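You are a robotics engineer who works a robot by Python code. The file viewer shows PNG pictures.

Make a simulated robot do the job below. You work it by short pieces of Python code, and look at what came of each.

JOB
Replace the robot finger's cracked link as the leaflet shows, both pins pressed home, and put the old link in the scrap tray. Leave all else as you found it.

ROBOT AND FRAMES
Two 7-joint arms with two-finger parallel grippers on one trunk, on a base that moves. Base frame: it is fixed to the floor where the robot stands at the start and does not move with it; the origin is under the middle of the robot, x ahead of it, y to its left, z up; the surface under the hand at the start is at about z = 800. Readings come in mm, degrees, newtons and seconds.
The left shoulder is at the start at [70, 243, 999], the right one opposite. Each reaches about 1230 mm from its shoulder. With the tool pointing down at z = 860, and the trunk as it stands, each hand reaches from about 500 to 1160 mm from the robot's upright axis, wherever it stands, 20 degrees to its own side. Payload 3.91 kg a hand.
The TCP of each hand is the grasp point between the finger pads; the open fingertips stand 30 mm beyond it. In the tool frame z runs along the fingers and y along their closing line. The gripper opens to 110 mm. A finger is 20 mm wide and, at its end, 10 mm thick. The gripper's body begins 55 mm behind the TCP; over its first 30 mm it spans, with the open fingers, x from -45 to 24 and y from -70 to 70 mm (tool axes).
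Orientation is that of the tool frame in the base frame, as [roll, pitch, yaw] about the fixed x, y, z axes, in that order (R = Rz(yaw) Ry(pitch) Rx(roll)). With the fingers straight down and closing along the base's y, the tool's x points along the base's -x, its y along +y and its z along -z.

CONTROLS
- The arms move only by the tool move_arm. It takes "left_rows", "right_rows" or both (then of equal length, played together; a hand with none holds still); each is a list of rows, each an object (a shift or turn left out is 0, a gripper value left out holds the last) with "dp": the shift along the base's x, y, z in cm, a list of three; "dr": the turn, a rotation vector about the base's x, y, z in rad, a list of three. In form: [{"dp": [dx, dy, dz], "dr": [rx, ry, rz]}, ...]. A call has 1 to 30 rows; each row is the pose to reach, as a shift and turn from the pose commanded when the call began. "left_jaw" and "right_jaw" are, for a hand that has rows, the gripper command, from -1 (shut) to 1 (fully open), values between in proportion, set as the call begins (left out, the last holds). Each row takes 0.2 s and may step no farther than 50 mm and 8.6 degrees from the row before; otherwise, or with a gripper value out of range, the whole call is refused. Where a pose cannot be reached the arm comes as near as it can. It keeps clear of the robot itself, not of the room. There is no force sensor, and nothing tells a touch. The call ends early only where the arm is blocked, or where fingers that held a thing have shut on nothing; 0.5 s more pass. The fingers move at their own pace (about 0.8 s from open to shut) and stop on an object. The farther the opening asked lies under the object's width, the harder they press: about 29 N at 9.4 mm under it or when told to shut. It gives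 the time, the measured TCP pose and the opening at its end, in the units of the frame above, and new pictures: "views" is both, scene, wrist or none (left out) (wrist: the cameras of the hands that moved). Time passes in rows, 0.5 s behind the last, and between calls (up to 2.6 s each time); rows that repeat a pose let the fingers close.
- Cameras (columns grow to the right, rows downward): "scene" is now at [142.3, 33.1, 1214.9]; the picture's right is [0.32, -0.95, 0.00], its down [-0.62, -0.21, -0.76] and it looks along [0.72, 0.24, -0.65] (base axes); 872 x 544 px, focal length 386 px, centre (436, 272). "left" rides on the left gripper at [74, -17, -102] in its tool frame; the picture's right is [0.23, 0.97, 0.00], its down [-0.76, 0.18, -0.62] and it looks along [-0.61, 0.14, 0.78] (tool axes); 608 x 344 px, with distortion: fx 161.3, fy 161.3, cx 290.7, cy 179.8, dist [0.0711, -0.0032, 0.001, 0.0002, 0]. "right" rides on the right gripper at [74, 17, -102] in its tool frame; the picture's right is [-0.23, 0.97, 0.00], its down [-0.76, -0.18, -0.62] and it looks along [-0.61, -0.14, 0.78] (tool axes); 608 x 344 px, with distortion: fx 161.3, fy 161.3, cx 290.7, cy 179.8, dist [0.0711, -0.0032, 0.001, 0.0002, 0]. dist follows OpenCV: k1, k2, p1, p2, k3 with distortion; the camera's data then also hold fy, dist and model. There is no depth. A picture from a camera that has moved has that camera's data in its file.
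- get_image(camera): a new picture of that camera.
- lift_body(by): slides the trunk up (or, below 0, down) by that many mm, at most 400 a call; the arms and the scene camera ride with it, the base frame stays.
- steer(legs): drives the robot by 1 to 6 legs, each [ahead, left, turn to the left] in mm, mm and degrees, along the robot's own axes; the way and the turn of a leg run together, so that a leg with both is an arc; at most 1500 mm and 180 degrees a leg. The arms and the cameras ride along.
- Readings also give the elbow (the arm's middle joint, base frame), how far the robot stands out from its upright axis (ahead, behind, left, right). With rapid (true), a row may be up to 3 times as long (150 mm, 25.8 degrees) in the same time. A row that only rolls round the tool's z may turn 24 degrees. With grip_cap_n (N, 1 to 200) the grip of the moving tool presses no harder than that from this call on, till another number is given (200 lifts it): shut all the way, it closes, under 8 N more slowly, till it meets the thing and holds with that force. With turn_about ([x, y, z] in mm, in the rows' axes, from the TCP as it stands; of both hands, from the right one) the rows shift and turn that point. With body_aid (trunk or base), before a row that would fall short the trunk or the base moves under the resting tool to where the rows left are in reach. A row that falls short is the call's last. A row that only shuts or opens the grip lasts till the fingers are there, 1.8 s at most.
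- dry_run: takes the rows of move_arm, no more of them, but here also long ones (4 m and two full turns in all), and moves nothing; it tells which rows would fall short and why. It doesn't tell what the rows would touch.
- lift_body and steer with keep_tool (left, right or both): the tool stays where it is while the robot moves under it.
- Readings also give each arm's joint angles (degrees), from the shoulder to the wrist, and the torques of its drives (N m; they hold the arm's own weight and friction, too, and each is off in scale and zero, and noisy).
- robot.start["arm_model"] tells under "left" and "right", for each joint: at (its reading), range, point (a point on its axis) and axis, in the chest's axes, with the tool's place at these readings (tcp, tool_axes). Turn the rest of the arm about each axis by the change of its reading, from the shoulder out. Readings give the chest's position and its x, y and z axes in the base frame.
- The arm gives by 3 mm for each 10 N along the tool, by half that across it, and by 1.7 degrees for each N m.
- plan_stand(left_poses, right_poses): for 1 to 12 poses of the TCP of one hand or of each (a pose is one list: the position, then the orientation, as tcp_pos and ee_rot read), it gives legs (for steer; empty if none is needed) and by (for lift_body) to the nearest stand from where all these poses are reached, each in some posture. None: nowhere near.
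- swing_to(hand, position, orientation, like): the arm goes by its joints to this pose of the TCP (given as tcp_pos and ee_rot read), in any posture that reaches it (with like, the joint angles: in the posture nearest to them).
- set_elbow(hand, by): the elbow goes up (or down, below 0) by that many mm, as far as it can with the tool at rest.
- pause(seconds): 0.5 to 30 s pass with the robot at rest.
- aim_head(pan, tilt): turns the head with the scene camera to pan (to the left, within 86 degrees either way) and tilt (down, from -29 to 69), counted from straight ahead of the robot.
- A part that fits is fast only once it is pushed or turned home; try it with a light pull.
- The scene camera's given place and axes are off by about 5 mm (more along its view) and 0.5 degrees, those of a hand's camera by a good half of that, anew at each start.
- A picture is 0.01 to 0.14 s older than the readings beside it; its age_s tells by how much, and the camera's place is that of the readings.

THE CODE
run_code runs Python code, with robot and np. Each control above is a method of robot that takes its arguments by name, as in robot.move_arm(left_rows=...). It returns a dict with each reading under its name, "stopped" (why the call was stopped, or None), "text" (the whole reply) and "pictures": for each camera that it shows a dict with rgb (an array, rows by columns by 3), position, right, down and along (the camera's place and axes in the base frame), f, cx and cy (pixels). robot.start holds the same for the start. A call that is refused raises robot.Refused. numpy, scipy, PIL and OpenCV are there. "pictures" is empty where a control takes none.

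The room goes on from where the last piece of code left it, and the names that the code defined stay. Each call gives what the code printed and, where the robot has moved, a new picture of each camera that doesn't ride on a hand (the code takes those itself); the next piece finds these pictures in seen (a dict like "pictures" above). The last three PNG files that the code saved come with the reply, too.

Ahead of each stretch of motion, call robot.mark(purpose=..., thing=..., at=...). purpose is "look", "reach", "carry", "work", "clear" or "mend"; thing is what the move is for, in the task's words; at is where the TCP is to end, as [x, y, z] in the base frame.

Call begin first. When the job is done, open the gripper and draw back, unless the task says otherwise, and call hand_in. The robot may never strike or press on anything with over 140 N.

Request:
begin()

```text
The code runs in /workdir/runs/start0.
time: 0.0
left_tcp_pos: [513.5, 724.2, 999.5]
left_ee_rot: [-179.9, 0.0, 180.0]
left_gripper_width: 110.2
left_joint angles: [-46.1, 83.6, 72.4, 107.7, 93.5, -115.9, 12.8]
left_joint torques: [13.34, 27.51, 14.18, 2.88, 0.35, -0.03, 0.09]
left_elbow: [59.7, 785.1, 976.0]
right_tcp_pos: [739.4, 5.6, 1023.7]
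right_ee_rot: [-179.9, 0.0, 180.0]
right_gripper_width: 110.0
right_joint angles: [90.9, 24.1, -67.0, 98.2, -86.0, 112.7, -105.0]
right_joint torques: [48.0, 2.72, 17.85, -1.36, 0.58, 0.46, -0.63]
right_elbow: [576.5, -431.5, 1021.7]
trunk travel left (down, up): [-444.0, 496.0]
robot x, y, heading: [1.3, -2.5, 0.1]
stands out: [796.0, 270.0, 860.0, 518.0]
chest position: [7.9, 4.8, 998.4]
chest axes: [[1.0, 0.0, -0.0077], [0.0, 1.0, -0.0042], [0.0077, 0.0042, 1.0]]
head pan, tilt: [18.7, 40.2]
at 0 s; pictures: scene
```

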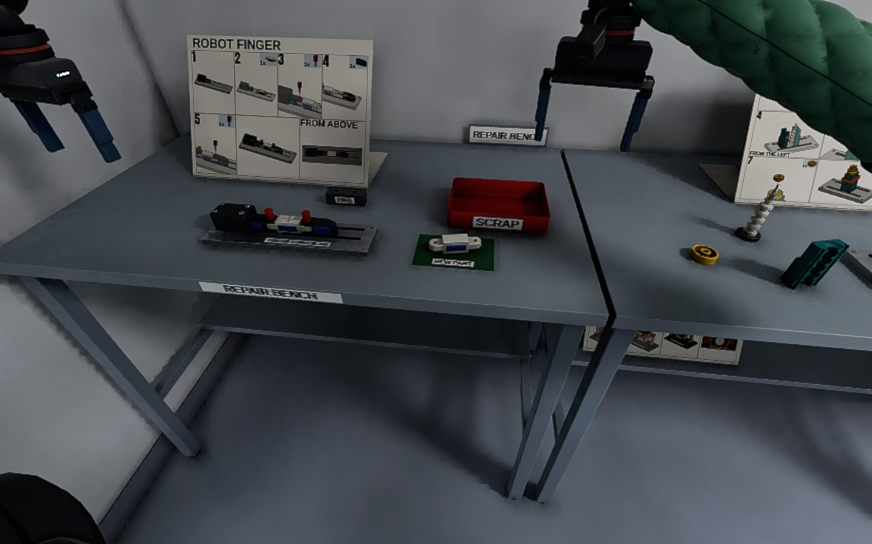

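```python
from PIL import Image
import cv2
print(robot.start.keys())
print(robot.start['arm_model'])
def save(p,name,crop=None,s=1):
    im=Image.fromarray(p['rgb'] if isinstance(p,dict) else p)
    if crop: im=im.crop(crop)
    if s!=1: im=im.resize((int(im.width*s),int(im.height*s)),Image.LANCZOS)
    im.save(name)
S0=robot.get_image(camera='scene')['pictures']['scene']
print({k:v for k,v in S0.items() if k!='rgb'})
save(S0,'a.png',(180,25,390,195),5)
save(S0,'b.png',(190,170,560,290),4)
L0=robot.get_image(camera='left')['pictures']['left']
R0=robot.get_image(camera='right')['pictures']['right']
save(np.vstack([L0['rgb'],R0['rgb']]),'c.png',None,2)
print({k:v for k,v in R0.items() if k!='rgb'})
```

```text
dict_keys(['stopped', 'text', 'time', 'left_tcp_pos', 'left_ee_rot', 'left_gripper_width', 'left_joint angles', 'left_joint torques', 'left_elbow', 'right_tcp_pos', 'right_ee_rot', 'right_gripper_width', 'right_joint angles', 'right_joint torques', 'right_elbow', 'trunk travel left (down, up)', 'robot x, y, heading', 'stands out', 'chest position', 'chest axes', 'head pan, tilt', 'pictures', 'arm_model'])
{'left': {'at': [-46.08, 83.62, 72.4, 107.7, 93.52, -115.88, 12.82], 'range': [[-66.0, 170.0], [-23.0, 147.0], [-147.0, 147.0], [2.0, 144.0], [-164.0, 164.0], [-115.0, 115.0], [-172.0, 172.0]], 'point': [[62.3, 151.7, 1.8], [62.3, 238.3, 2.2], [49.4, 399.6, -9.7], [52.3, 779.8, -21.0], [198.6, 783.7, 53.0], [494.3, 714.8, 204.9], [495.1, 715.2, 149.9]], 'axis': [[0.0, -1.0, -0.0042], [0.6991, 0.003, -0.715], [0.0795, -0.9941, 0.0735], [0.4515, -0.0299, -0.8918], [-0.8708, 0.203, -0.4477], [-0.2218, -0.975, -0.0107], [-0.0146, -0.0077, 0.9999]], 'slides': [False, False, False, False, False, False, False], 'tcp': [497.0, 716.3, 15.0], 'tool_axes': [[-0.9999, 0.0001,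 -0.0146], [0.0, 1.0, 0.0077], [0.0146, 0.0077, -0.9999]]}, 'right': {'at': [90.89, 24.14, -67.02, 98.23, -85.96, 112.69, -104.99], 'range': [[-66.0, 170.0], [-23.0, 147.0], [-147.0, 147.0], [2.0, 144.0], [-164.0, 164.0], [-115.0, 115.0], [-172.0, 172.0]], 'point': [[62.3, -160.0, 0.6], [62.3, -246.7, 0.2], [210.3, -313.0, 3.4], [569.3, -436.7, 25.7], [642.0, -305.4, 91.7], [721.1, -3.8, 226.0], [721.9, -3.4, 171.0]], 'axis': [[0.0, -1.0, -0.0042], [0.0233, 0.0042, -0.9997], [0.9123, -0.409, 0.0195], [-0.181, -0.36, 0.9152], [0.2329, 0.8884, 0.3955], [-0.9659, 0.2587, -0.0122], [0.0145, 0.0071, -0.9999]], 'slides': [False, False, False, False, False, False, False], 'tcp': [723.9, -2.4, 36.0], 'tool_axes': [[-0.9999, 0.0, -0.0145], [-0.0001, 1.0, 0.0071], [0.0145, 0.0071, -0.9999]]}}
{'position': array([ 142.3,   33.1, 1214.9]), 'right': array([ 0.3207, -0.9472,  0.0015]), 'down': array([-0.6177, -0.2103, -0.7577]), 'along': array([ 0.718 ,  0.2421, -0.6526]), 'f': 385.7, 'cx': 436.0, 'cy': 272.0, 'age_s': 0.108}
{'position': array([ 666.2,   23.3, 1125.9]), 'right': array([ 0.2262,  0.9741, -0.0016]), 'down': array([ 0.7622, -0.176 ,  0.623 ]), 'along': array([ 0.6065, -0.1421, -0.7822]), 'f': 161.3, 'cx': 290.7, 'cy': 179.8, 'fy': 161.3, 'dist': array([ 0.0711, -0.0032,  0.001 ,  0.0002,  0.    ]), 'model': 'radial', 'age_s': 0.123}
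at 0 s; pictures: a.png, b.png, c.png
```

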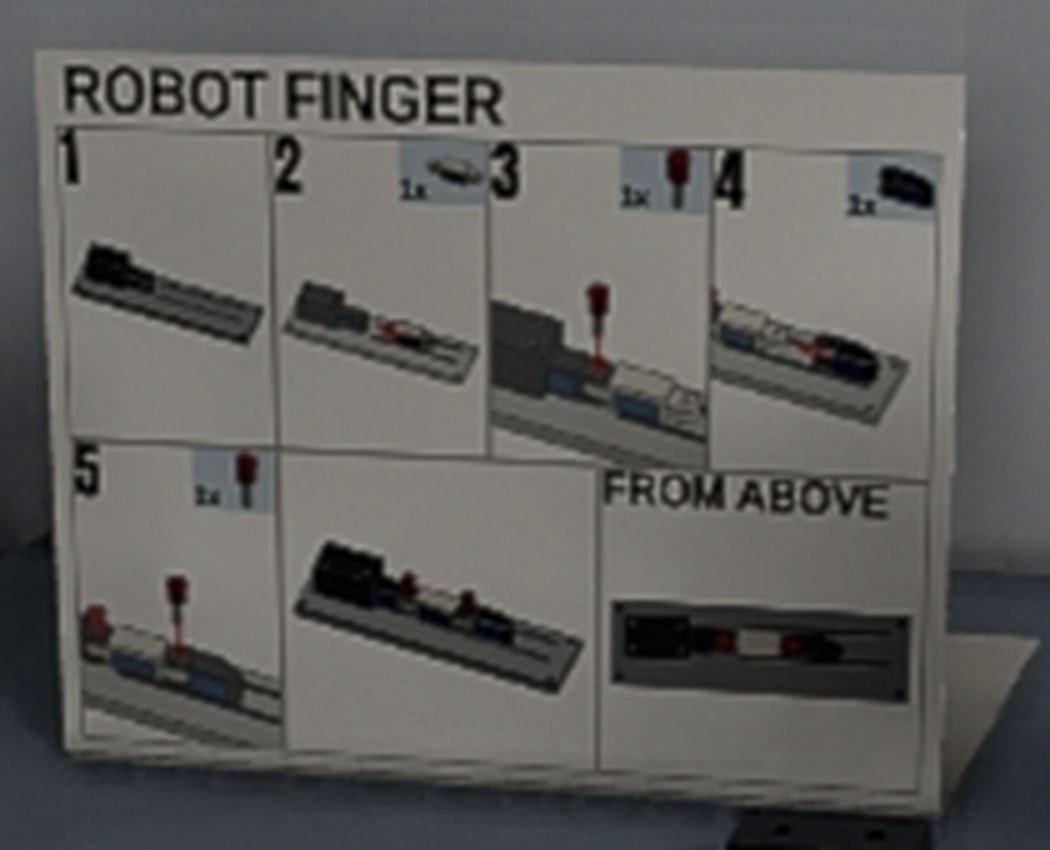

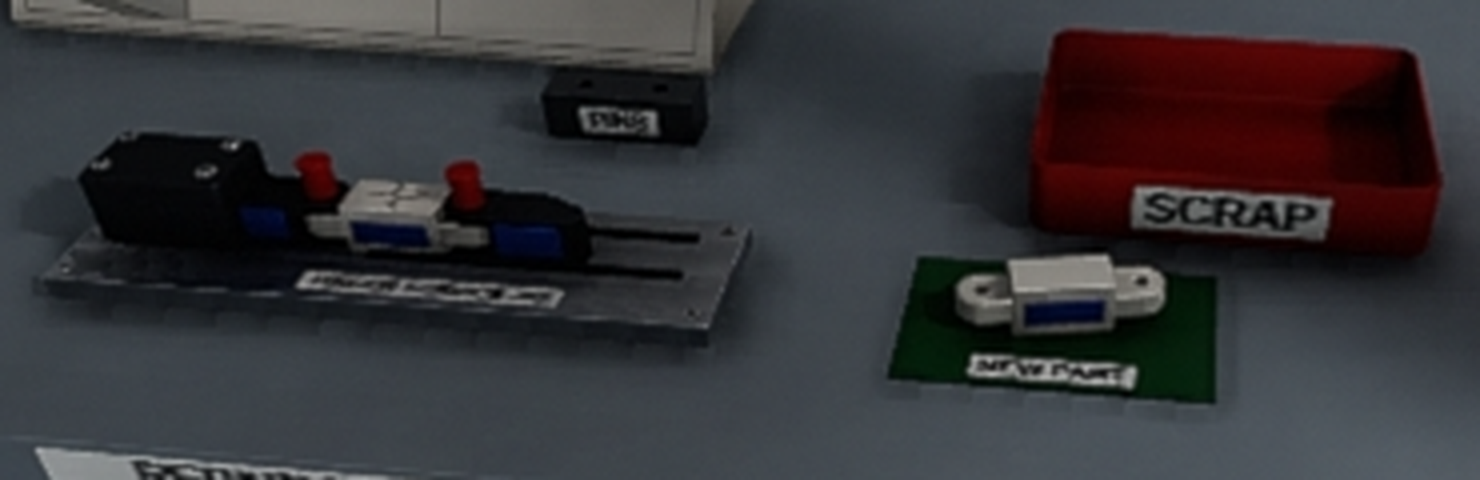

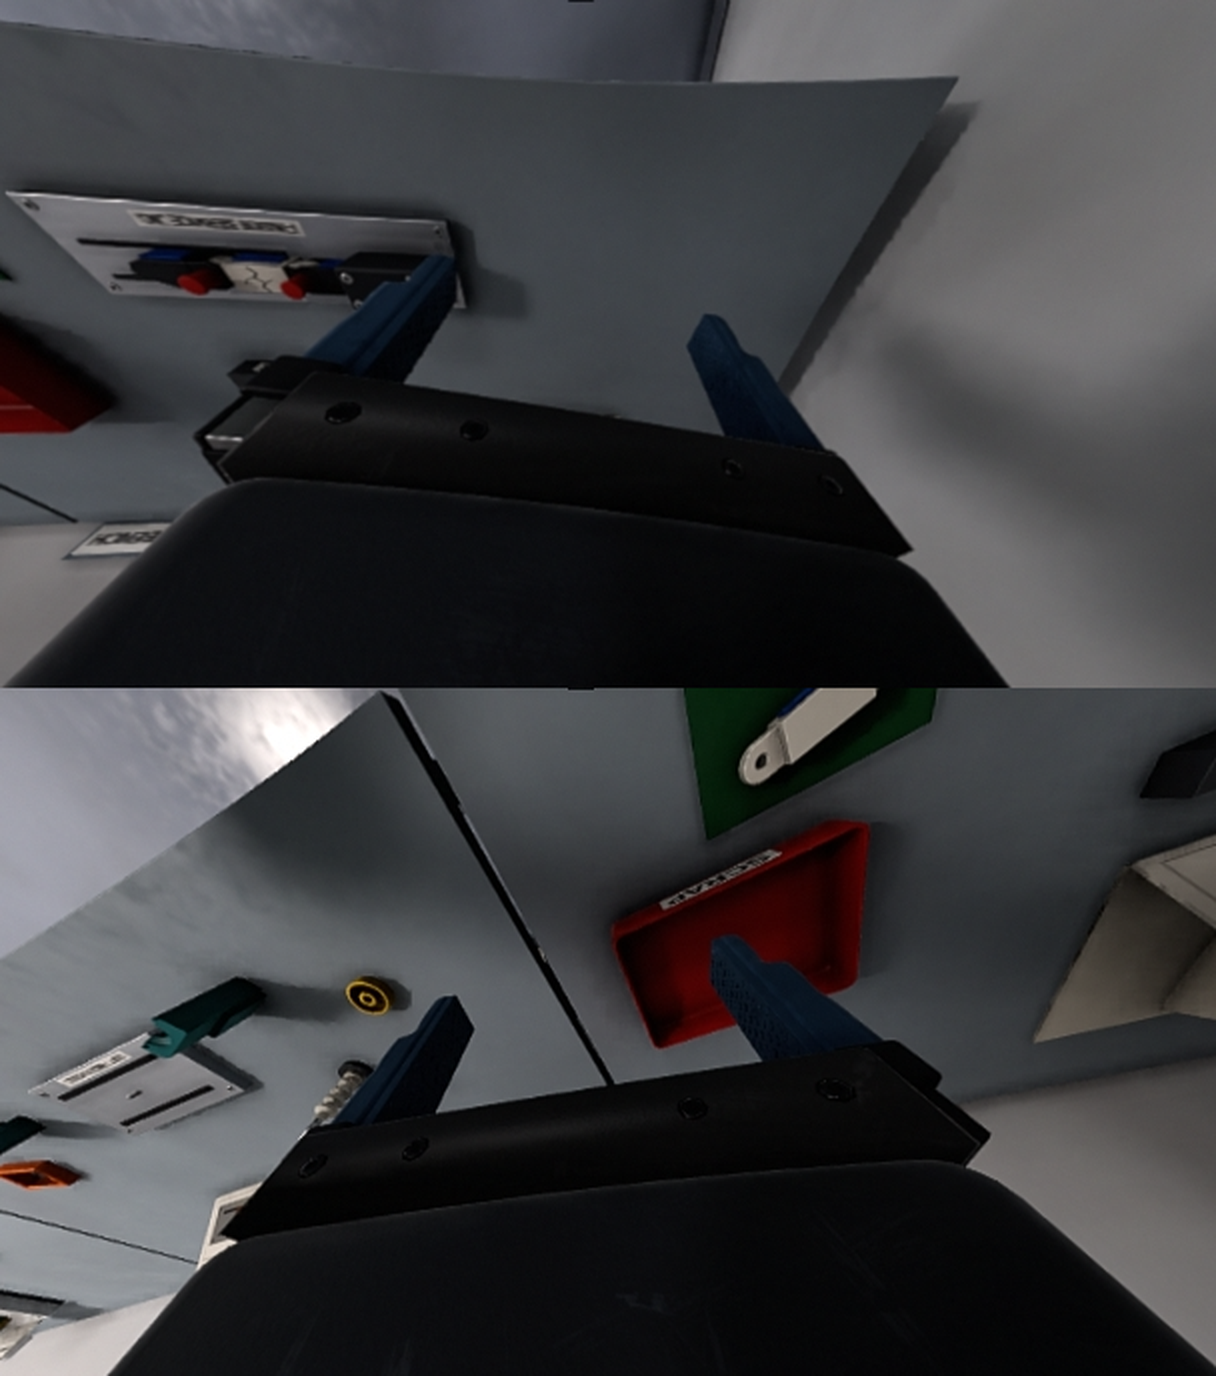

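```python
from scipy.spatial.transform import Rotation as Rot
np.set_printoptions(precision=2,suppress=True,linewidth=150)
def ray(p,u,v):
    if 'dist' in p and p['dist'] is not None:
        K=np.array([[p['f'],0,p['cx']],[0,p['fy'],p['cy']],[0,0,1.]])
        x,y=cv2.undistortPointsIter(np.array([[[u,v]]],float),K,np.array(p['dist'],float),None,None,(3,100,1e-9))[0,0]
    else: x,y=(u-p['cx'])/p['f'],(v-p['cy'])/p['f']
    d=x*np.array(p['right'])+y*np.array(p['down'])+np.array(p['along'])
    return np.array(p['position'],float),d/np.linalg.norm(d)
def onz(p,u,v,z):
    o,d=ray(p,u,v); return o+d*(z-o[2])/d[2]
def proj(p,X):
    X=np.atleast_2d(np.array(X,float))-p['position']
    x=X@p['right']/(X@p['along']); y=X@p['down']/(X@p['along'])
    if 'dist' in p and p['dist'] is not None:
        k1,k2,p1,p2,k3=p['dist']; r2=x*x+y*y; k=1+k1*r2+k2*r2**2+k3*r2**3
        x,y=x*k+2*p1*x*y+p2*(r2+2*x*x), y*k+p1*(r2+2*y*y)+2*p2*x*y
    return np.c_[x*p['f']+p['cx'],y*p['f']+p['cy']]
def tri(*obs):
    A=np.zeros((3,3));b=np.zeros(3);rs=[]
    for p,u,v in obs:
        o,d=ray(p,u,v);M=np.eye(3)-np.outer(d,d);A+=M;b+=M@o;rs.append((o,M))
    X=np.linalg.solve(A,b); return X,[round(float(np.linalg.norm(M@(X-o))),2) for o,M in rs]
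def shot(cam,n=6):
    ps=[robot.get_image(camera=cam)['pictures'][cam] for _ in range(n)]
    p=dict(ps[-1]); p['rgb']=np.clip(np.mean([q['rgb'].astype(float) for q in ps],0)+.5,0,255).astype(np.uint8); return p
from PIL import ImageDraw
def zoom(p,name,crop,s=8,gam=0.65,pts=None,lines=None,step=10):
    a=(255*(p['rgb']/255.)**gam).astype(np.uint8)
    im=Image.fromarray(a).crop(crop); im=im.resize((im.width*s,im.height*s),Image.BICUBIC)
    d=ImageDraw.Draw(im)
    T=lambda u,v:((u-crop[0]+.5)*s,(v-crop[1]+.5)*s)
    for u in range(-(-crop[0]//step)*step,crop[2],step):
        x=T(u,0)[0]; d.line([x,0,x,7],fill='yellow'); d.text((x+2,6),str(u),fill='yellow')
    for v in range(-(-crop[1]//step)*step,crop[3],step):
        y=T(0,v)[1]; d.line([0,y,7,y],fill='yellow'); d.text((9,y-5),str(v),fill='yellow')
    if pts is not None:
        for u,v in proj(p,pts):
            x,y=T(u,v); d.line([x-5,y,x+5,y],fill='lime'); d.line([x,y-5,x,y+5],fill='lime')
    if lines is not None:
        for l in lines:
            d.line([T(u,v) for u,v in proj(p,l)],fill='lime')
    if name: im.save(name)
    return im
S0=shot('scene',8);L0=shot('left',8);R0=shot('right',8)
zoom(S0,'a.png',(190,180,390,265),8)
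zoom(S0,'b.png',(400,170,560,280),8)
zoom(L0,'c.png',(0,85,250,170),6)
```

```text
at 0 s; pictures: a.png, b.png, c.png
```

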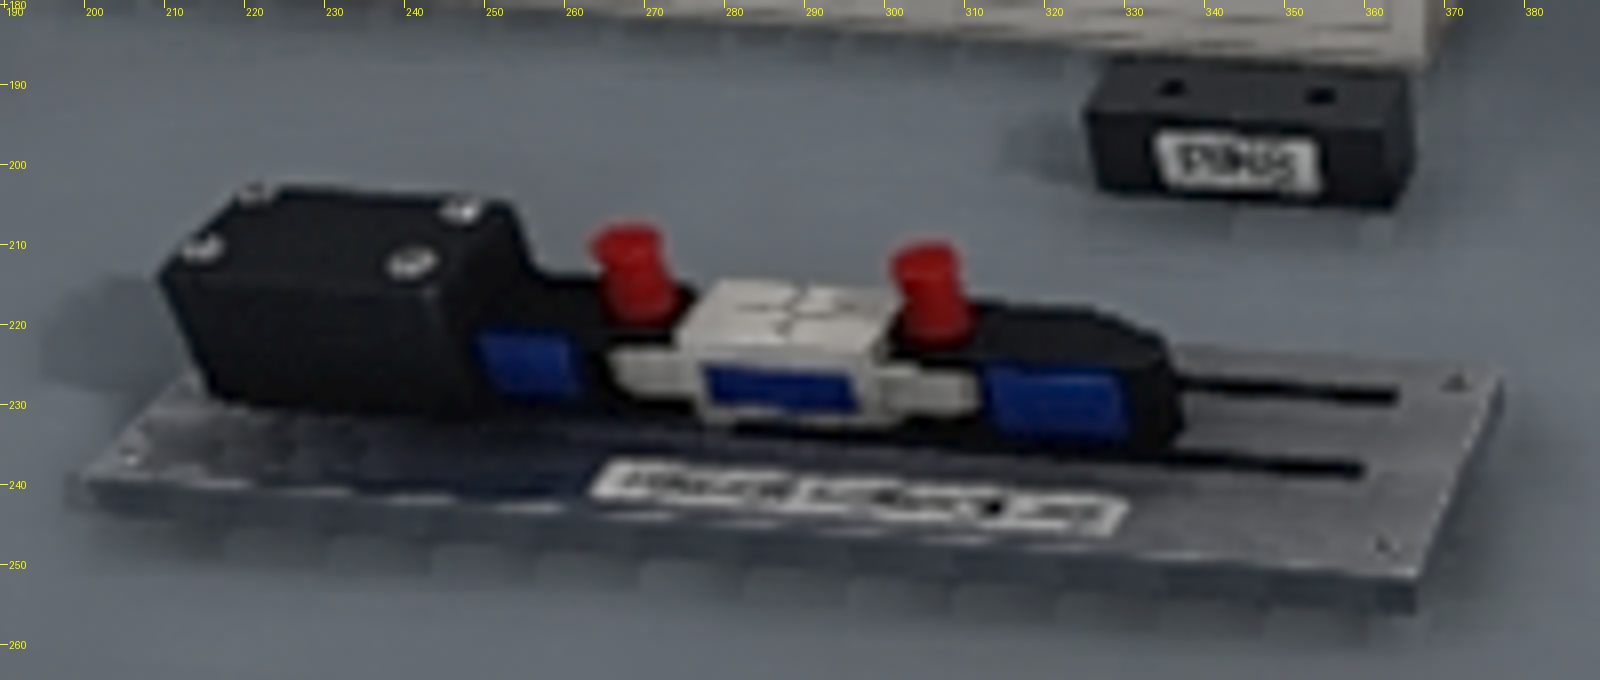

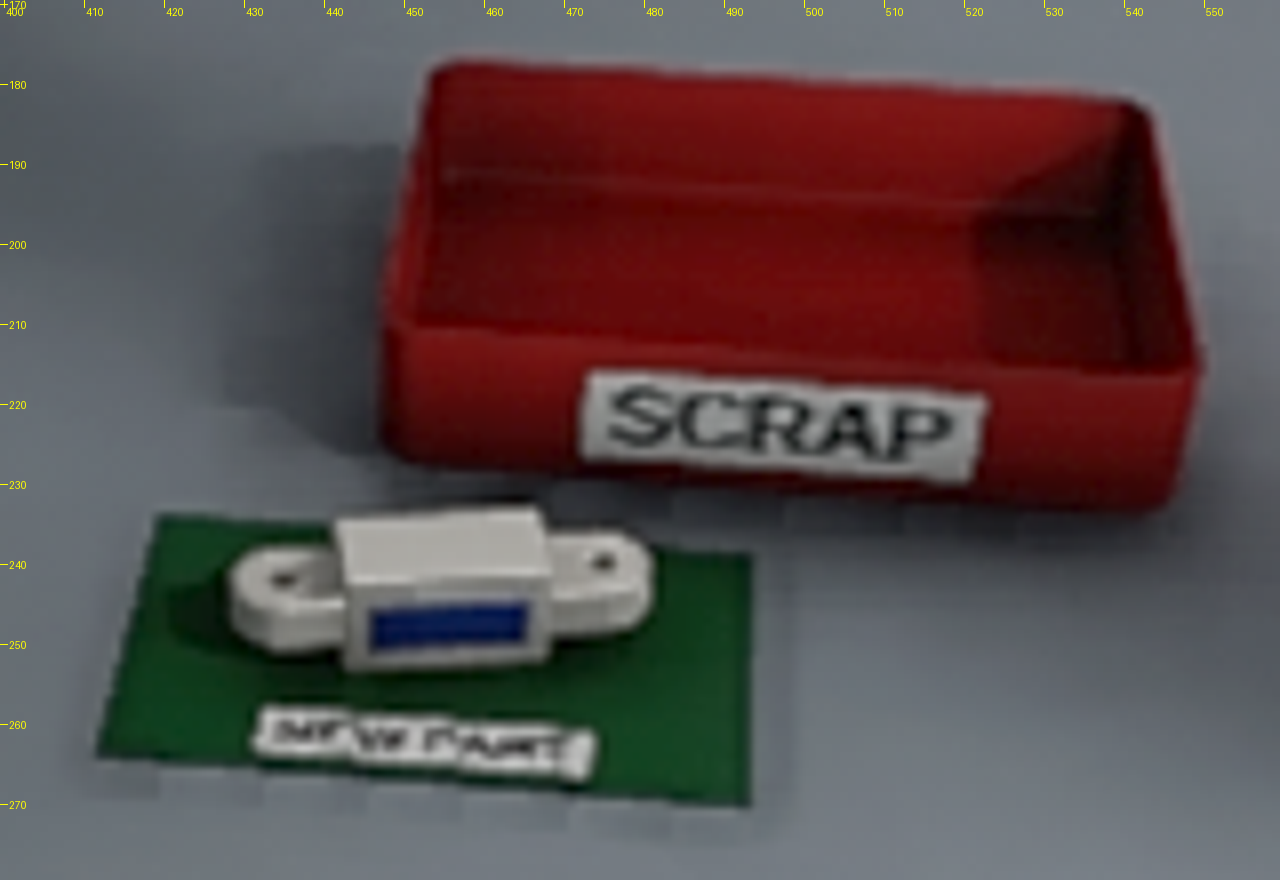

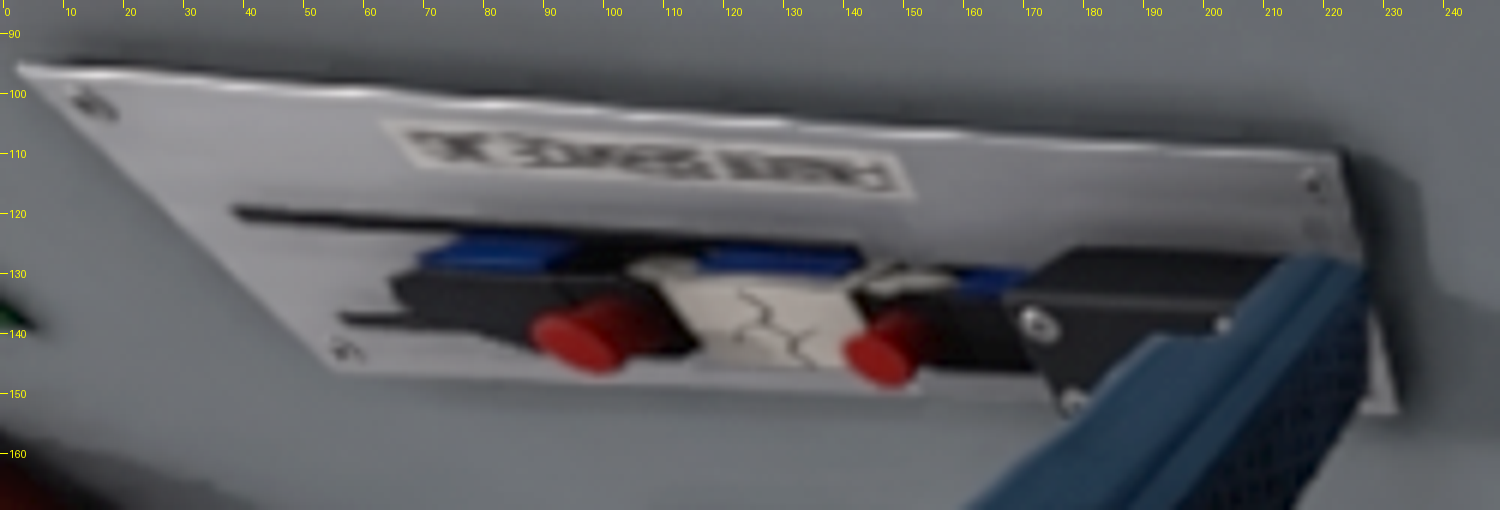

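```python
print('pinA top',tri((S0,267.7,209.8),(L0,145.8,144.7)))
print('pinB top',tri((S0,305,212.2),(L0,95.5,141.8)))
print('plate near right',tri((S0,366.5,251.3),(L0,2,95.3)))
print('plate near left',tri((S0,199.5,238.7),(L0,222.5,109.5)))
print('plate far right',tri((S0,377.3,225.8),(L0,55,146.5)))
print('screw nr',tri((S0,362.3,247.5),(L0,15,101.7)))
print('screw fr',tri((S0,371.5,227.2),(L0,57.3,143)))
print('screw nl',tri((S0,205.8,235.8),(L0,218.3,114.7)))
print('screw top',tri((S0,241,212.3),(L0,172.5,138.5)))
print('rail near end',tri((S0,359.8,238),(L0,38,119.8)))
print('rail far end',tri((S0,364,229),(L0,56,137.5)))
for n,u,v,z in [('holeL',336,190.5,826),('holeR',354.5,191.5,826),('pins bl',327,203.5,800),('pins br',363.7,205.7,800),('pins tl',325,193.5,826),('pins tr',363,195.7,826),('nlL',435,241.8,818),('nlR',474.8,239.7,818),('mat',419.3,233.6,800),('mat',493.3,238.7,800),('mat',493.3,270.2,800),('mat',411.3,264,800),('tray',448,227,800),('tray',545,234,800),('leaf',193,177,800),('leaf',368,188,800),('leafback',388,153,800),('table',0,258,800),('table',609,316,800)]:
    print(n,onz(S0,u,v,z))
zoom(R0,'a.png',(330,0,490,100),8)
zoom(S0,'b.png',(180,30,390,195),7,gam=.8)
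```

```text
pinA top (array([614.54, 510.22, 849.11]), [3.48, 3.48])
pinB top (array([627.74, 441.69, 849.52]), [2.87, 2.87])
plate near right (array([606.2 , 315.18, 808.69]), [2.6, 2.6])
plate near left (array([543.27, 615.93, 807.85]), [2.54, 2.54])
plate far right (array([684.89, 331.74, 808.79]), [3.44, 3.44])
screw nr (array([611.75, 326.03, 809.95]), [2.3, 2.3])
screw fr (array([675.94, 339.47, 809.3 ]), [3.12, 3.12])
screw nl (array([552.66, 609.46, 809.77]), [2.87, 2.87])
screw top (array([593.57, 551.26, 847.83]), [3.45, 3.45])
rail near end (array([633.22, 341.36, 812.73]), [2.83, 2.83])
rail far end (array([661.91, 347.53, 812.45]), [3.05, 3.05])
holeL [746.2  452.96 826.  ]
holeR [754.73 415.21 826.  ]
pins bl [732.15 470.95 800.  ]
pins br [748.86 394.94 800.  ]
pins tl [728.14 467.75 826.  ]
pins tr [744.98 391.06 826.  ]
nlL [654.44 207.72 818.  ]
nlR [682.73 143.9  818.  ]
mat [692.61 251.64 800.  ]
mat [721.2 117.6 800. ]
mat [633.73  98.56 800.  ]
mat [604.94 233.14 800.  ]
tray [730.69 207.52 800.  ]
tray [766.95  29.61 800.  ]
leaf [735.96 824.53 800.  ]
leaf [819.26 419.97 800.  ]
leafback [1002.44  453.79  800.  ]
table [392.45 907.17 800.  ]
table [586.99 -83.07 800.  ]
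at 0 s; pictures: a.png, b.png
```

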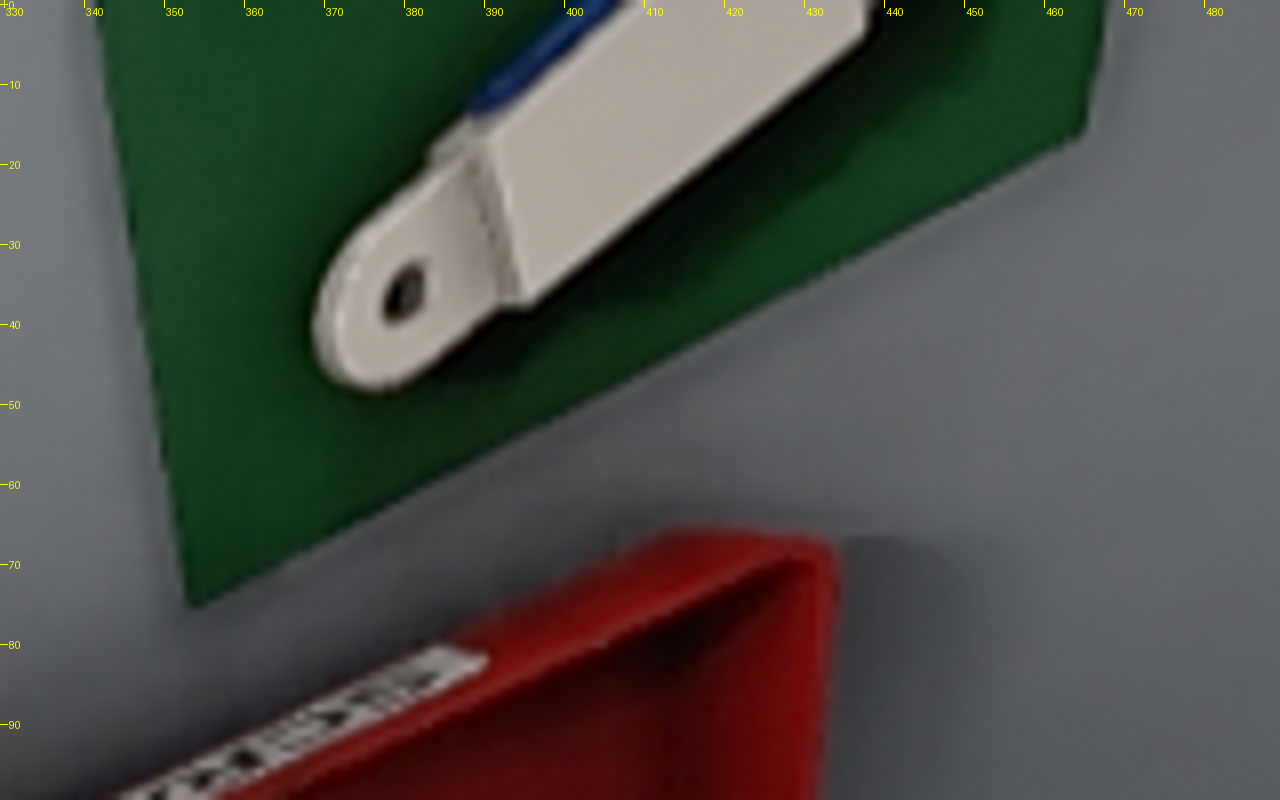

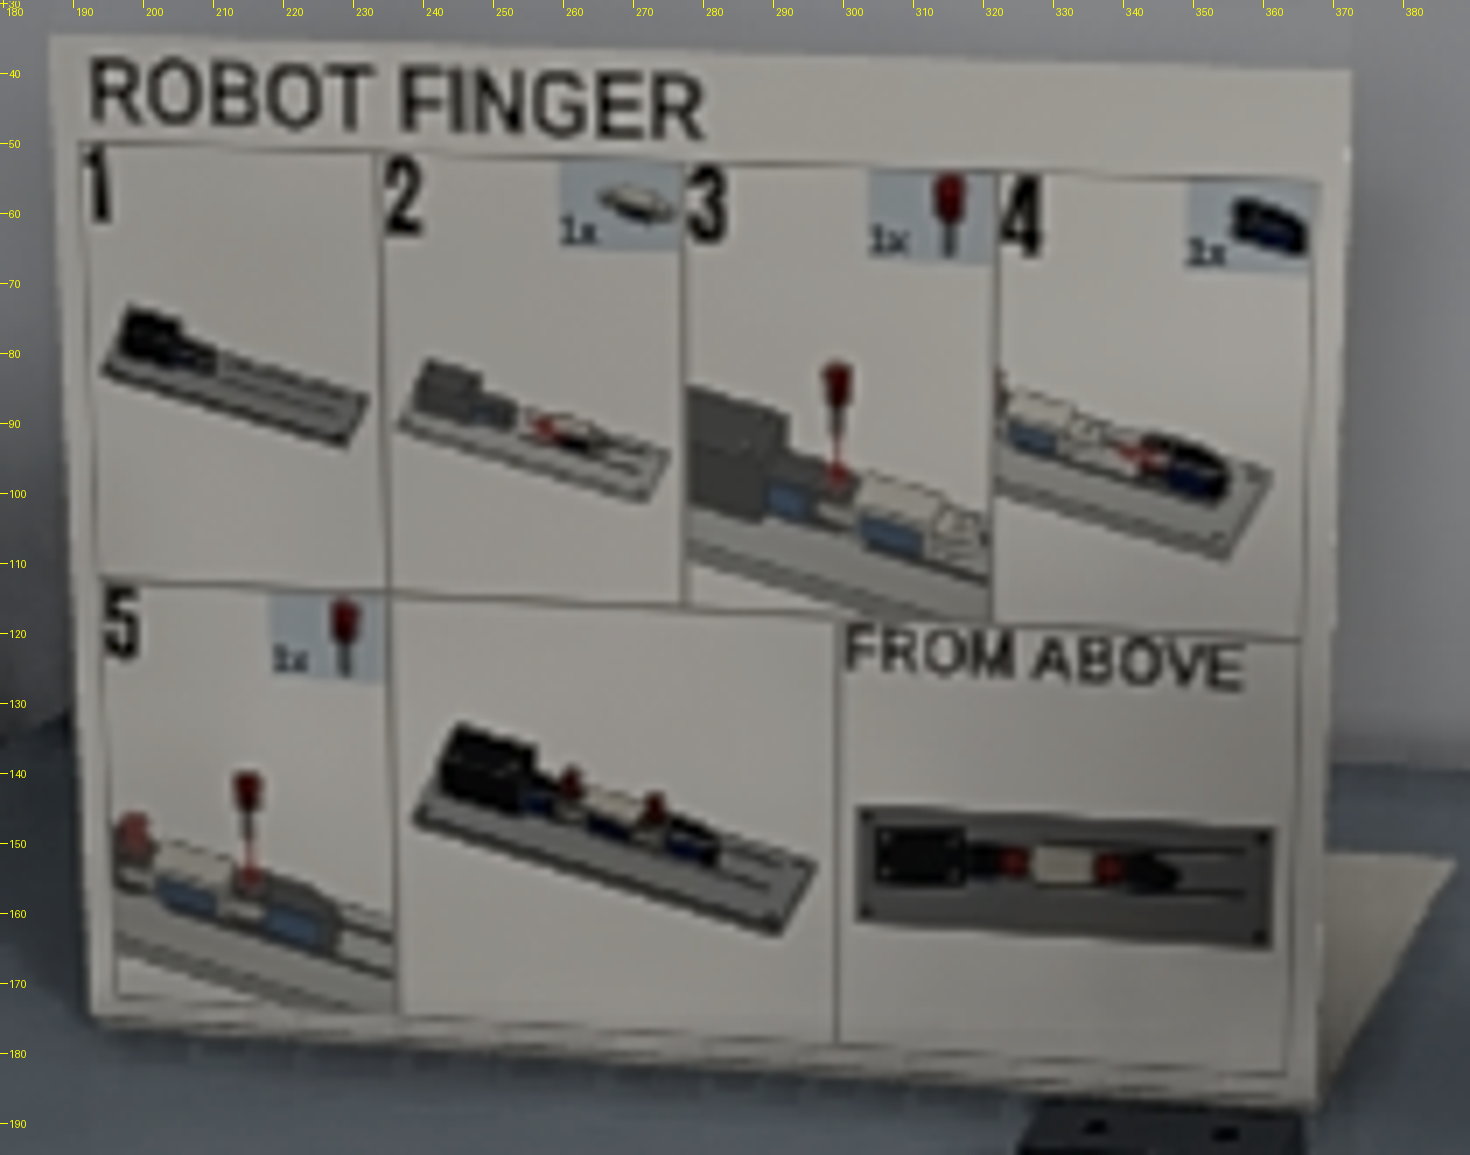

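```python
def Rm(rpy): return Rot.from_euler('xyz',rpy,degrees=True)
st=robot.start
CMD={h:[np.array(st[h+'_tcp_pos'],float),Rm(st[h+'_ee_rot'])] for h in('left','right')}
def down(yaw): return Rm([180,0,yaw])
def row(h,p,R): return {'dp':[float(x) for x in (np.array(p)-CMD[h][0])/10],'dr':[float(x) for x in (R*CMD[h][1].inv()).as_rotvec()]}
for h,yaw,pts in [('left',191.8,[(628,442,930),(628,442,863),(628,442,905),(754,415,905),(754,415,860),(754,415,905),(615,510,905),(615,510,863),(570,700,940)]),
                  ('right',101.8,[(635,410,930),(635,410,845),(621,476,845),(621,476,920),(790,130,920),(790,130,845),(668,176,900),(668,176,838)]),
                  ('right',281.8,[(635,410,930),(635,410,845),(621,476,845),(621,476,920),(790,130,920),(790,130,845),(668,176,900),(668,176,838)])]:
    r=robot.dry_run(**{h+'_rows':[row(h,p,down(yaw)) for p in pts]})
    print(h,yaw,r['text'])
zoom(L0,'a.png',(130,110,430,240),5)
zoom(R0,'b.png',(130,110,430,240),5)
print({k:v for k,v in L0.items() if k!='rgb'})
print(robot.get_image(camera='left')['text'])
```

```text
left 191.8 every row is in reach
right 101.8 every row is in reach
right 281.8 right hand would fall short: row 1, 2, 3, 4, 5, 6, 7, 8 (row 1: joint 7 at its end (1 is at the shoulder); short by 88.0 mm and 21.0 degrees; another posture of the arm reaches the last pose; with body_aid the robot looks for a place from which the rows are in reach)
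{'position': array([ 440.3,  709.3, 1102.1]), 'right': array([-0.23,  0.97,  0.  ]), 'down': array([0.76, 0.18, 0.62]), 'along': array([ 0.61,  0.14, -0.78]), 'f': 161.3, 'cx': 290.7, 'cy': 179.8, 'fy': 161.3, 'dist': array([ 0.07, -0.  ,  0.  ,  0.  ,  0.  ]), 'model': 'radial', 'age_s': 0.114}
taken
at 0 s; pictures: scene, a.png, b.png
```

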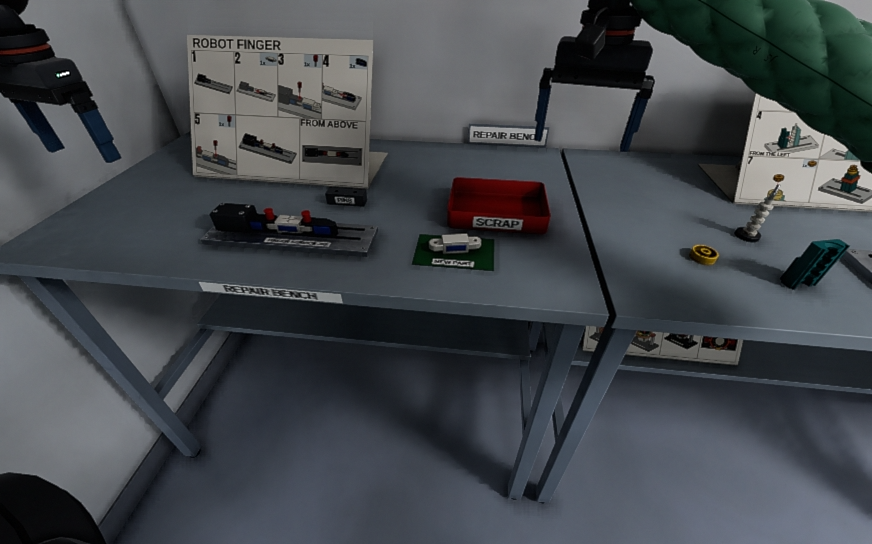

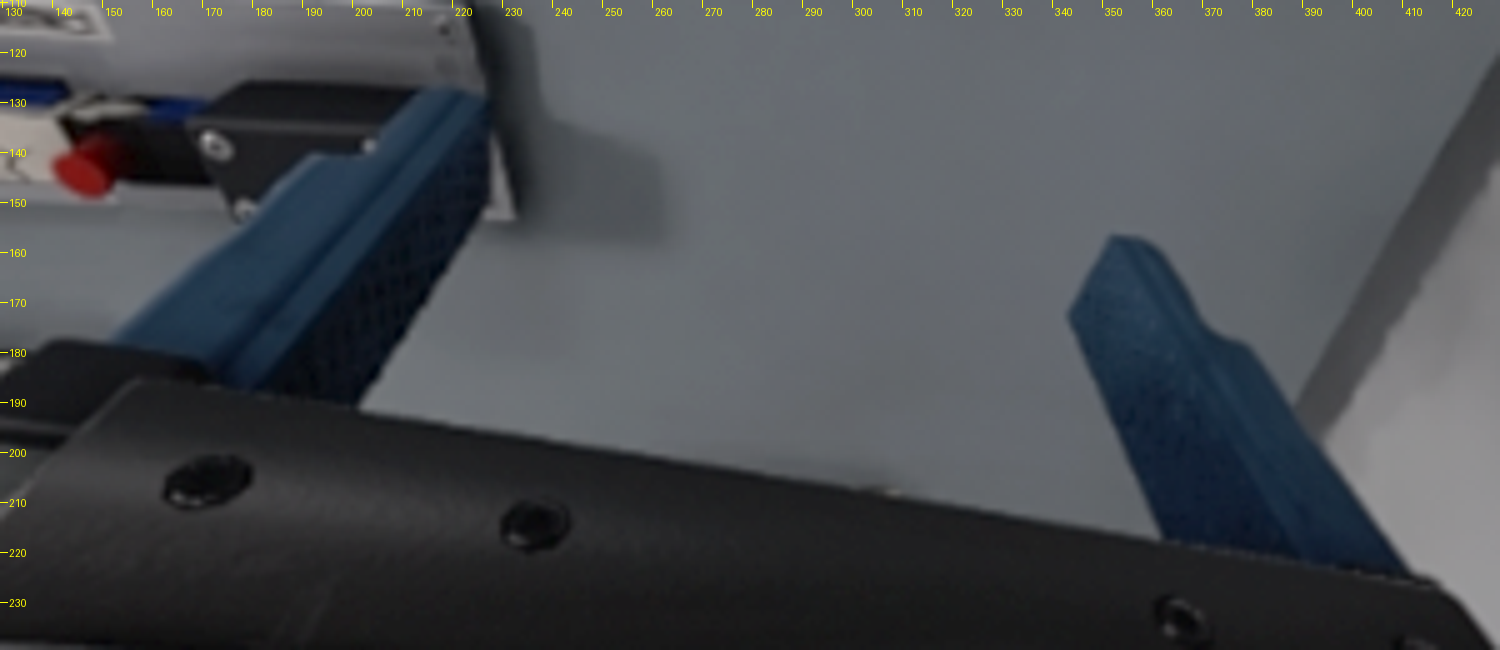

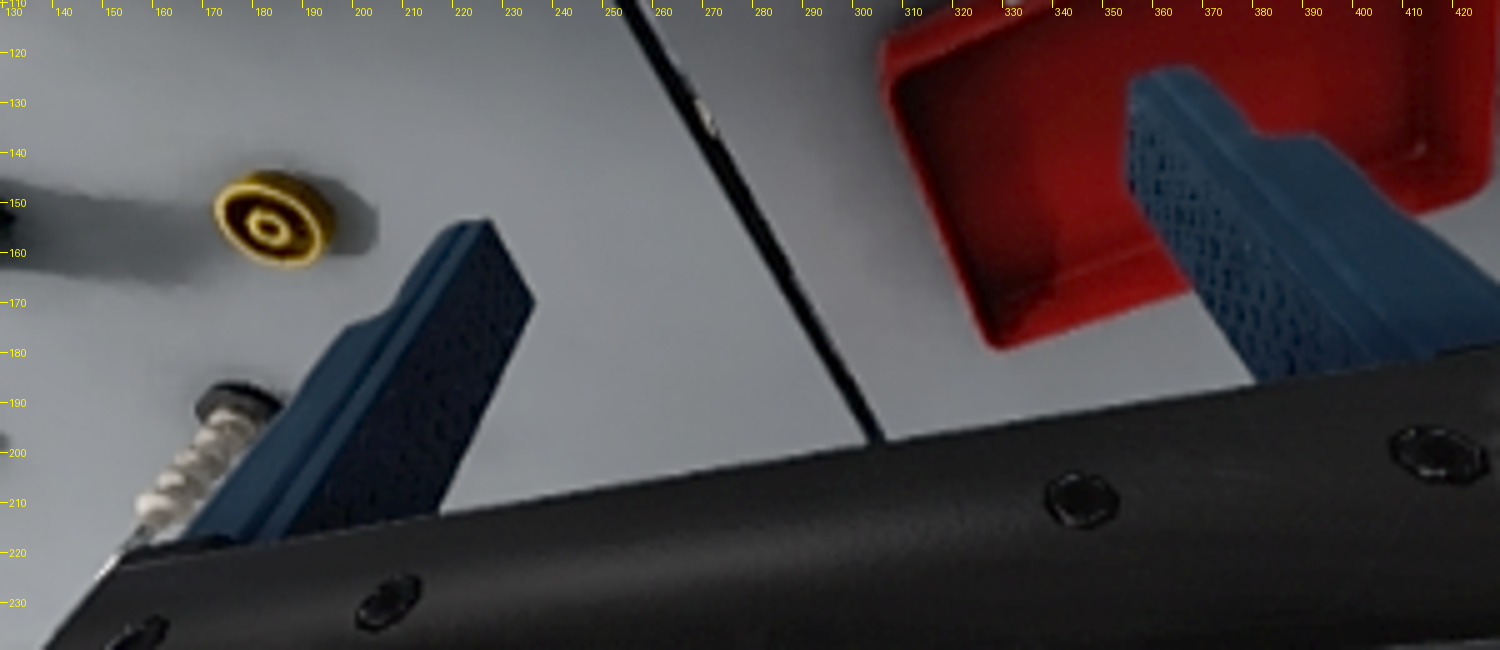

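```python
from scipy.spatial.transform import Slerp
LAST=dict(st); 
def pose(h,r=None):
    r=r or LAST; return np.array(r[h+'_tcp_pos'],float),Rm(r[h+'_ee_rot'])
for h,P in(('left',L0),('right',R0)):
    P['tcp'],P['R']=pose(h)
    print(h,proj(P,P['tcp']+P['R'].apply([[10,55,30],[-10,55,30],[10,-55,30],[-10,-55,30]])))
def plan(h,wps,v=35,w=7.5,rad=15,n=None,ease=True):
    """wps: list of (pos, yaw or Rotation or None). Rounded corners, eased ends; v mm per row."""
    P=[CMD[h][0]];Rs=[CMD[h][1]]
    for p,R in wps:
        P.append(np.array(p,float)); Rs.append(Rs[-1] if R is None else (R if isinstance(R,Rot) else down(R)))
    seg=[max(np.linalg.norm(P[i+1]-P[i])/v,np.degrees((Rs[i+1]*Rs[i].inv()).magnitude())/w,1e-4) for i in range(len(P)-1)]
    T=np.r_[0,np.cumsum(seg)]; tot=T[-1]
    a=min(1.5,tot) if ease else 1e-6
    N=max(1,int(np.ceil(tot+a-1e-3)))
    if n: N=max(N,n)
    t=np.arange(1,N+1)/N*(tot+a)
    s=np.where(t<a,t*t/(2*a),np.where(t>tot,tot-(tot+a-t)**2/(2*a),t-a/2)); s=np.clip(s,0,tot); s[-1]=tot
    P=np.array(P); f=lambda x:np.array([np.interp(x,T,P[:,k]) for k in range(3)])
    sl=Slerp(T,Rot.concatenate(Rs)); out=[]
    for x in s:
        p=f(x)
        for i in range(1,len(T)-1):
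            c=min(rad/v,seg[i-1]/2,seg[i]/2)
            if c>0 and abs(x-T[i])<c:
                u=(x-T[i]+c)/(2*c); p=(1-u)**2*f(T[i]-c)+2*u*(1-u)*P[i]+u*u*f(T[i]+c)
        out.append((p,sl(x)))
    return out
def jaw(mm): return float(np.clip(mm/55.-1,-1,1))
LOG=[]
def rep(r,hs):
    for h in hs:
        p,R=pose(h,r)
        print(h,'t',r['time'],'tcp',p,'err',p-CMD[h][0],'rot err',np.degrees((R*CMD[h][1].inv()).as_rotvec()),'w',r[h+'_gripper_width'],'stop',r['stopped'])
        print('   q',r[h+'_joint angles'],'tau',r[h+'_joint torques'],'chest',r['chest position'])
def play(paths,jaws={},**kw):
    global LAST
    n=max(len(p) for p in paths.values()); a={}
    for h,p in paths.items():
        p=p+[p[-1]]*(n-len(p)); a[h+'_rows']=[row(h,*q) for q in p]
        if jaws.get(h) is not None: a[h+'_jaw']=jaw(jaws[h])
    r=robot.move_arm(**a,**kw); LAST=r
    for h,p in paths.items(): CMD[h]=[np.array(p[-1][0]),p[-1][1]]
    LOG.append(({h:list(CMD[h]) for h in CMD},r)); rep(r,paths)
    if r['stopped']: print(r['text']); raise RuntimeError('stopped')
    return r
def go(h,wps,width=None,cap=None,**kw):
    return play({h:plan(h,wps,**kw)},{h:width},**({'grip_cap_n':cap} if cap else {}))
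def grip(h,width,cap=None):
    return play({h:[tuple(CMD[h])]},{h:width},**({'grip_cap_n':cap} if cap else {}))
def hshot(h,n=4):
    p=shot(h,n); p['tcp'],p['R']=pose(h); p['w']=LAST[h+'_gripper_width']; p['cmd']=list(CMD[h]); return p
robot.mark(purpose='reach',thing='pin of the fingertip',at=[628,442,863])
r=go('left',[((620,462,920),191.8)],width=36)
print(r['text'])
L1=hshot('left')
zoom(L1,'a.png',(0,0,608,344),2,step=50)
zoom(L1,'b.png',(150,60,450,220),5)
```

```text
left [[348.13 156.25]
 [339.19 173.13]
 [226.33 129.9 ]
 [226.8  150.92]]
right [[351.65 130.87]
 [351.43 151.77]
 [230.26 156.95]
 [239.41 173.8 ]]
left t 2.5 tcp [619.3 461.1 919.1] err [-0.7 -0.9 -0.9] rot err [0.04 0.31 0.1 ] w 35.8 stop None
   q [-46.3, 105.2, 54.1, 118.8, 102.0, -91.0, 52.5] tau [23.03, 21.5, 14.96, 0.32, 0.55, -0.02, -0.03] chest [7.6, 3.6, 996.8]
time: 2.5
left_tcp_pos: [619.3, 461.1, 919.1]
left_ee_rot: [179.9, -0.3, -168.1]
left_gripper_width: 35.8
left_joint angles: [-46.3, 105.2, 54.1, 118.8, 102.0, -91.0, 52.5]
left_joint torques: [23.03, 21.5, 14.96, 0.32, 0.55, -0.02, -0.03]
left_elbow: [209.8, 757.4, 1101.0]
right_tcp_pos: [739.0, 5.9, 1023.8]
right_ee_rot: [-179.9, -0.1, 180.0]
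right_gripper_width: 110.0
right_joint angles: [91.0, 24.0, -67.0, 98.3, -85.8, 112.9, -104.8]
right_joint torques: [49.39, 0.86, 17.88, -0.91, 0.62, 0.43, -0.53]
right_elbow: [577.3, -431.5, 1022.8]
left joints allow a turn about the tool's z of: [220.0, -120.0]
trunk travel left (down, up): [-444.0, 496.0]
robot x, y, heading: [1.3, -2.5, 0.1]
stands out: [795.0, 270.0, 851.0, 517.0]
chest position: [7.6, 3.6, 996.8]
chest axes: [[1.0, 0.0001, -0.0087], [-0.0001, 1.0, -0.0032], [0.0087, 0.0032, 1.0]]
head pan, tilt: [18.7, 40.2]
at 2 s; pictures: scene, a.png, b.png
```

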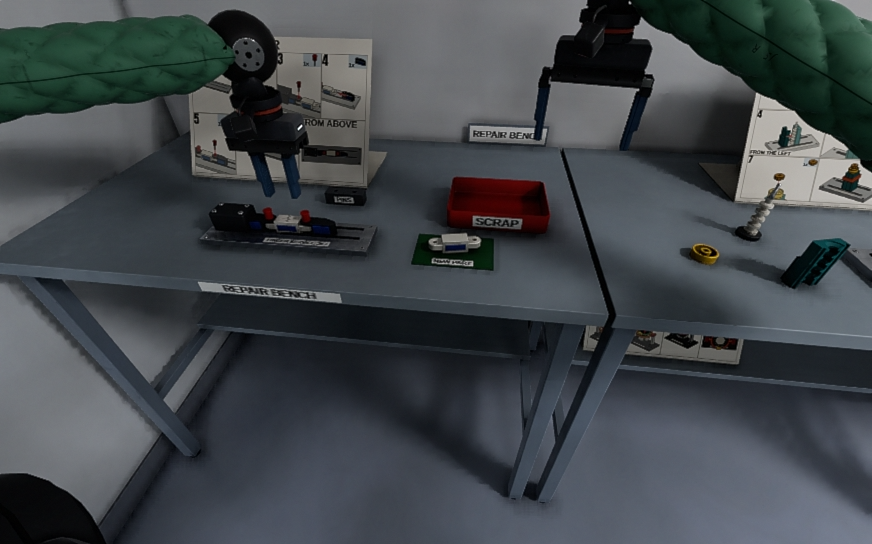

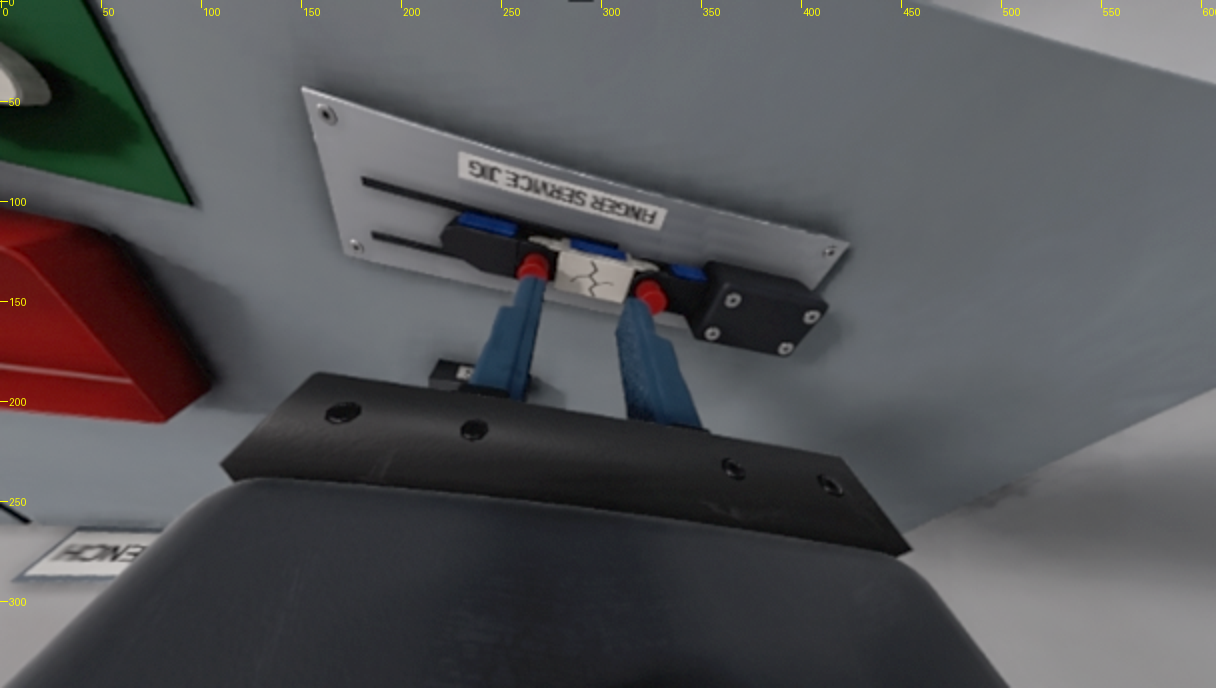

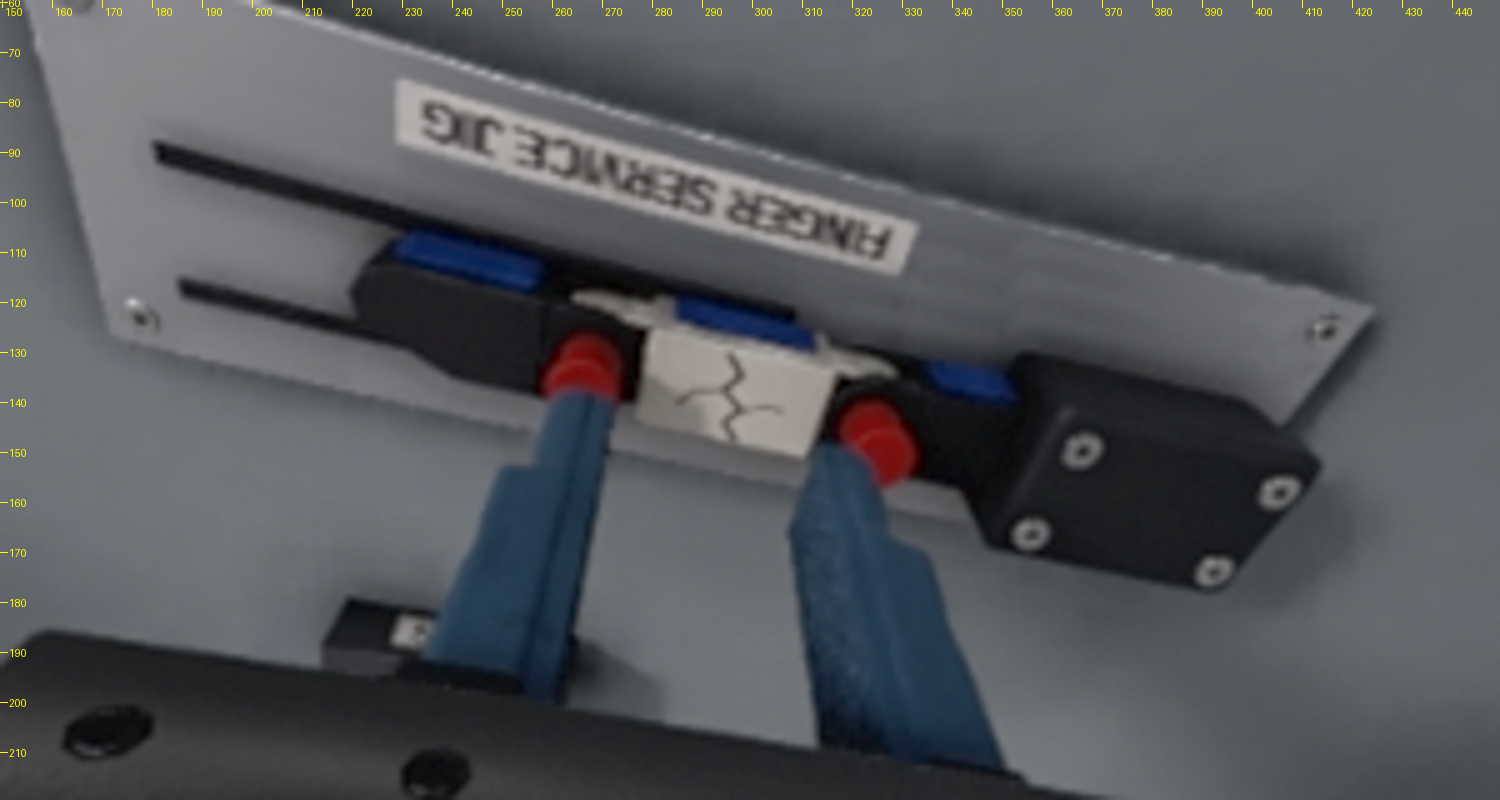

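```python
zoom(L1,'a.png',(140,35,290,150),10)
zoom(L1,'b.png',(280,90,430,185),10)
S1=shot('scene',6)
zoom(S1,'c.png',(190,140,390,265),8)
```

```text
at 2 s; pictures: a.png, b.png, c.png
```

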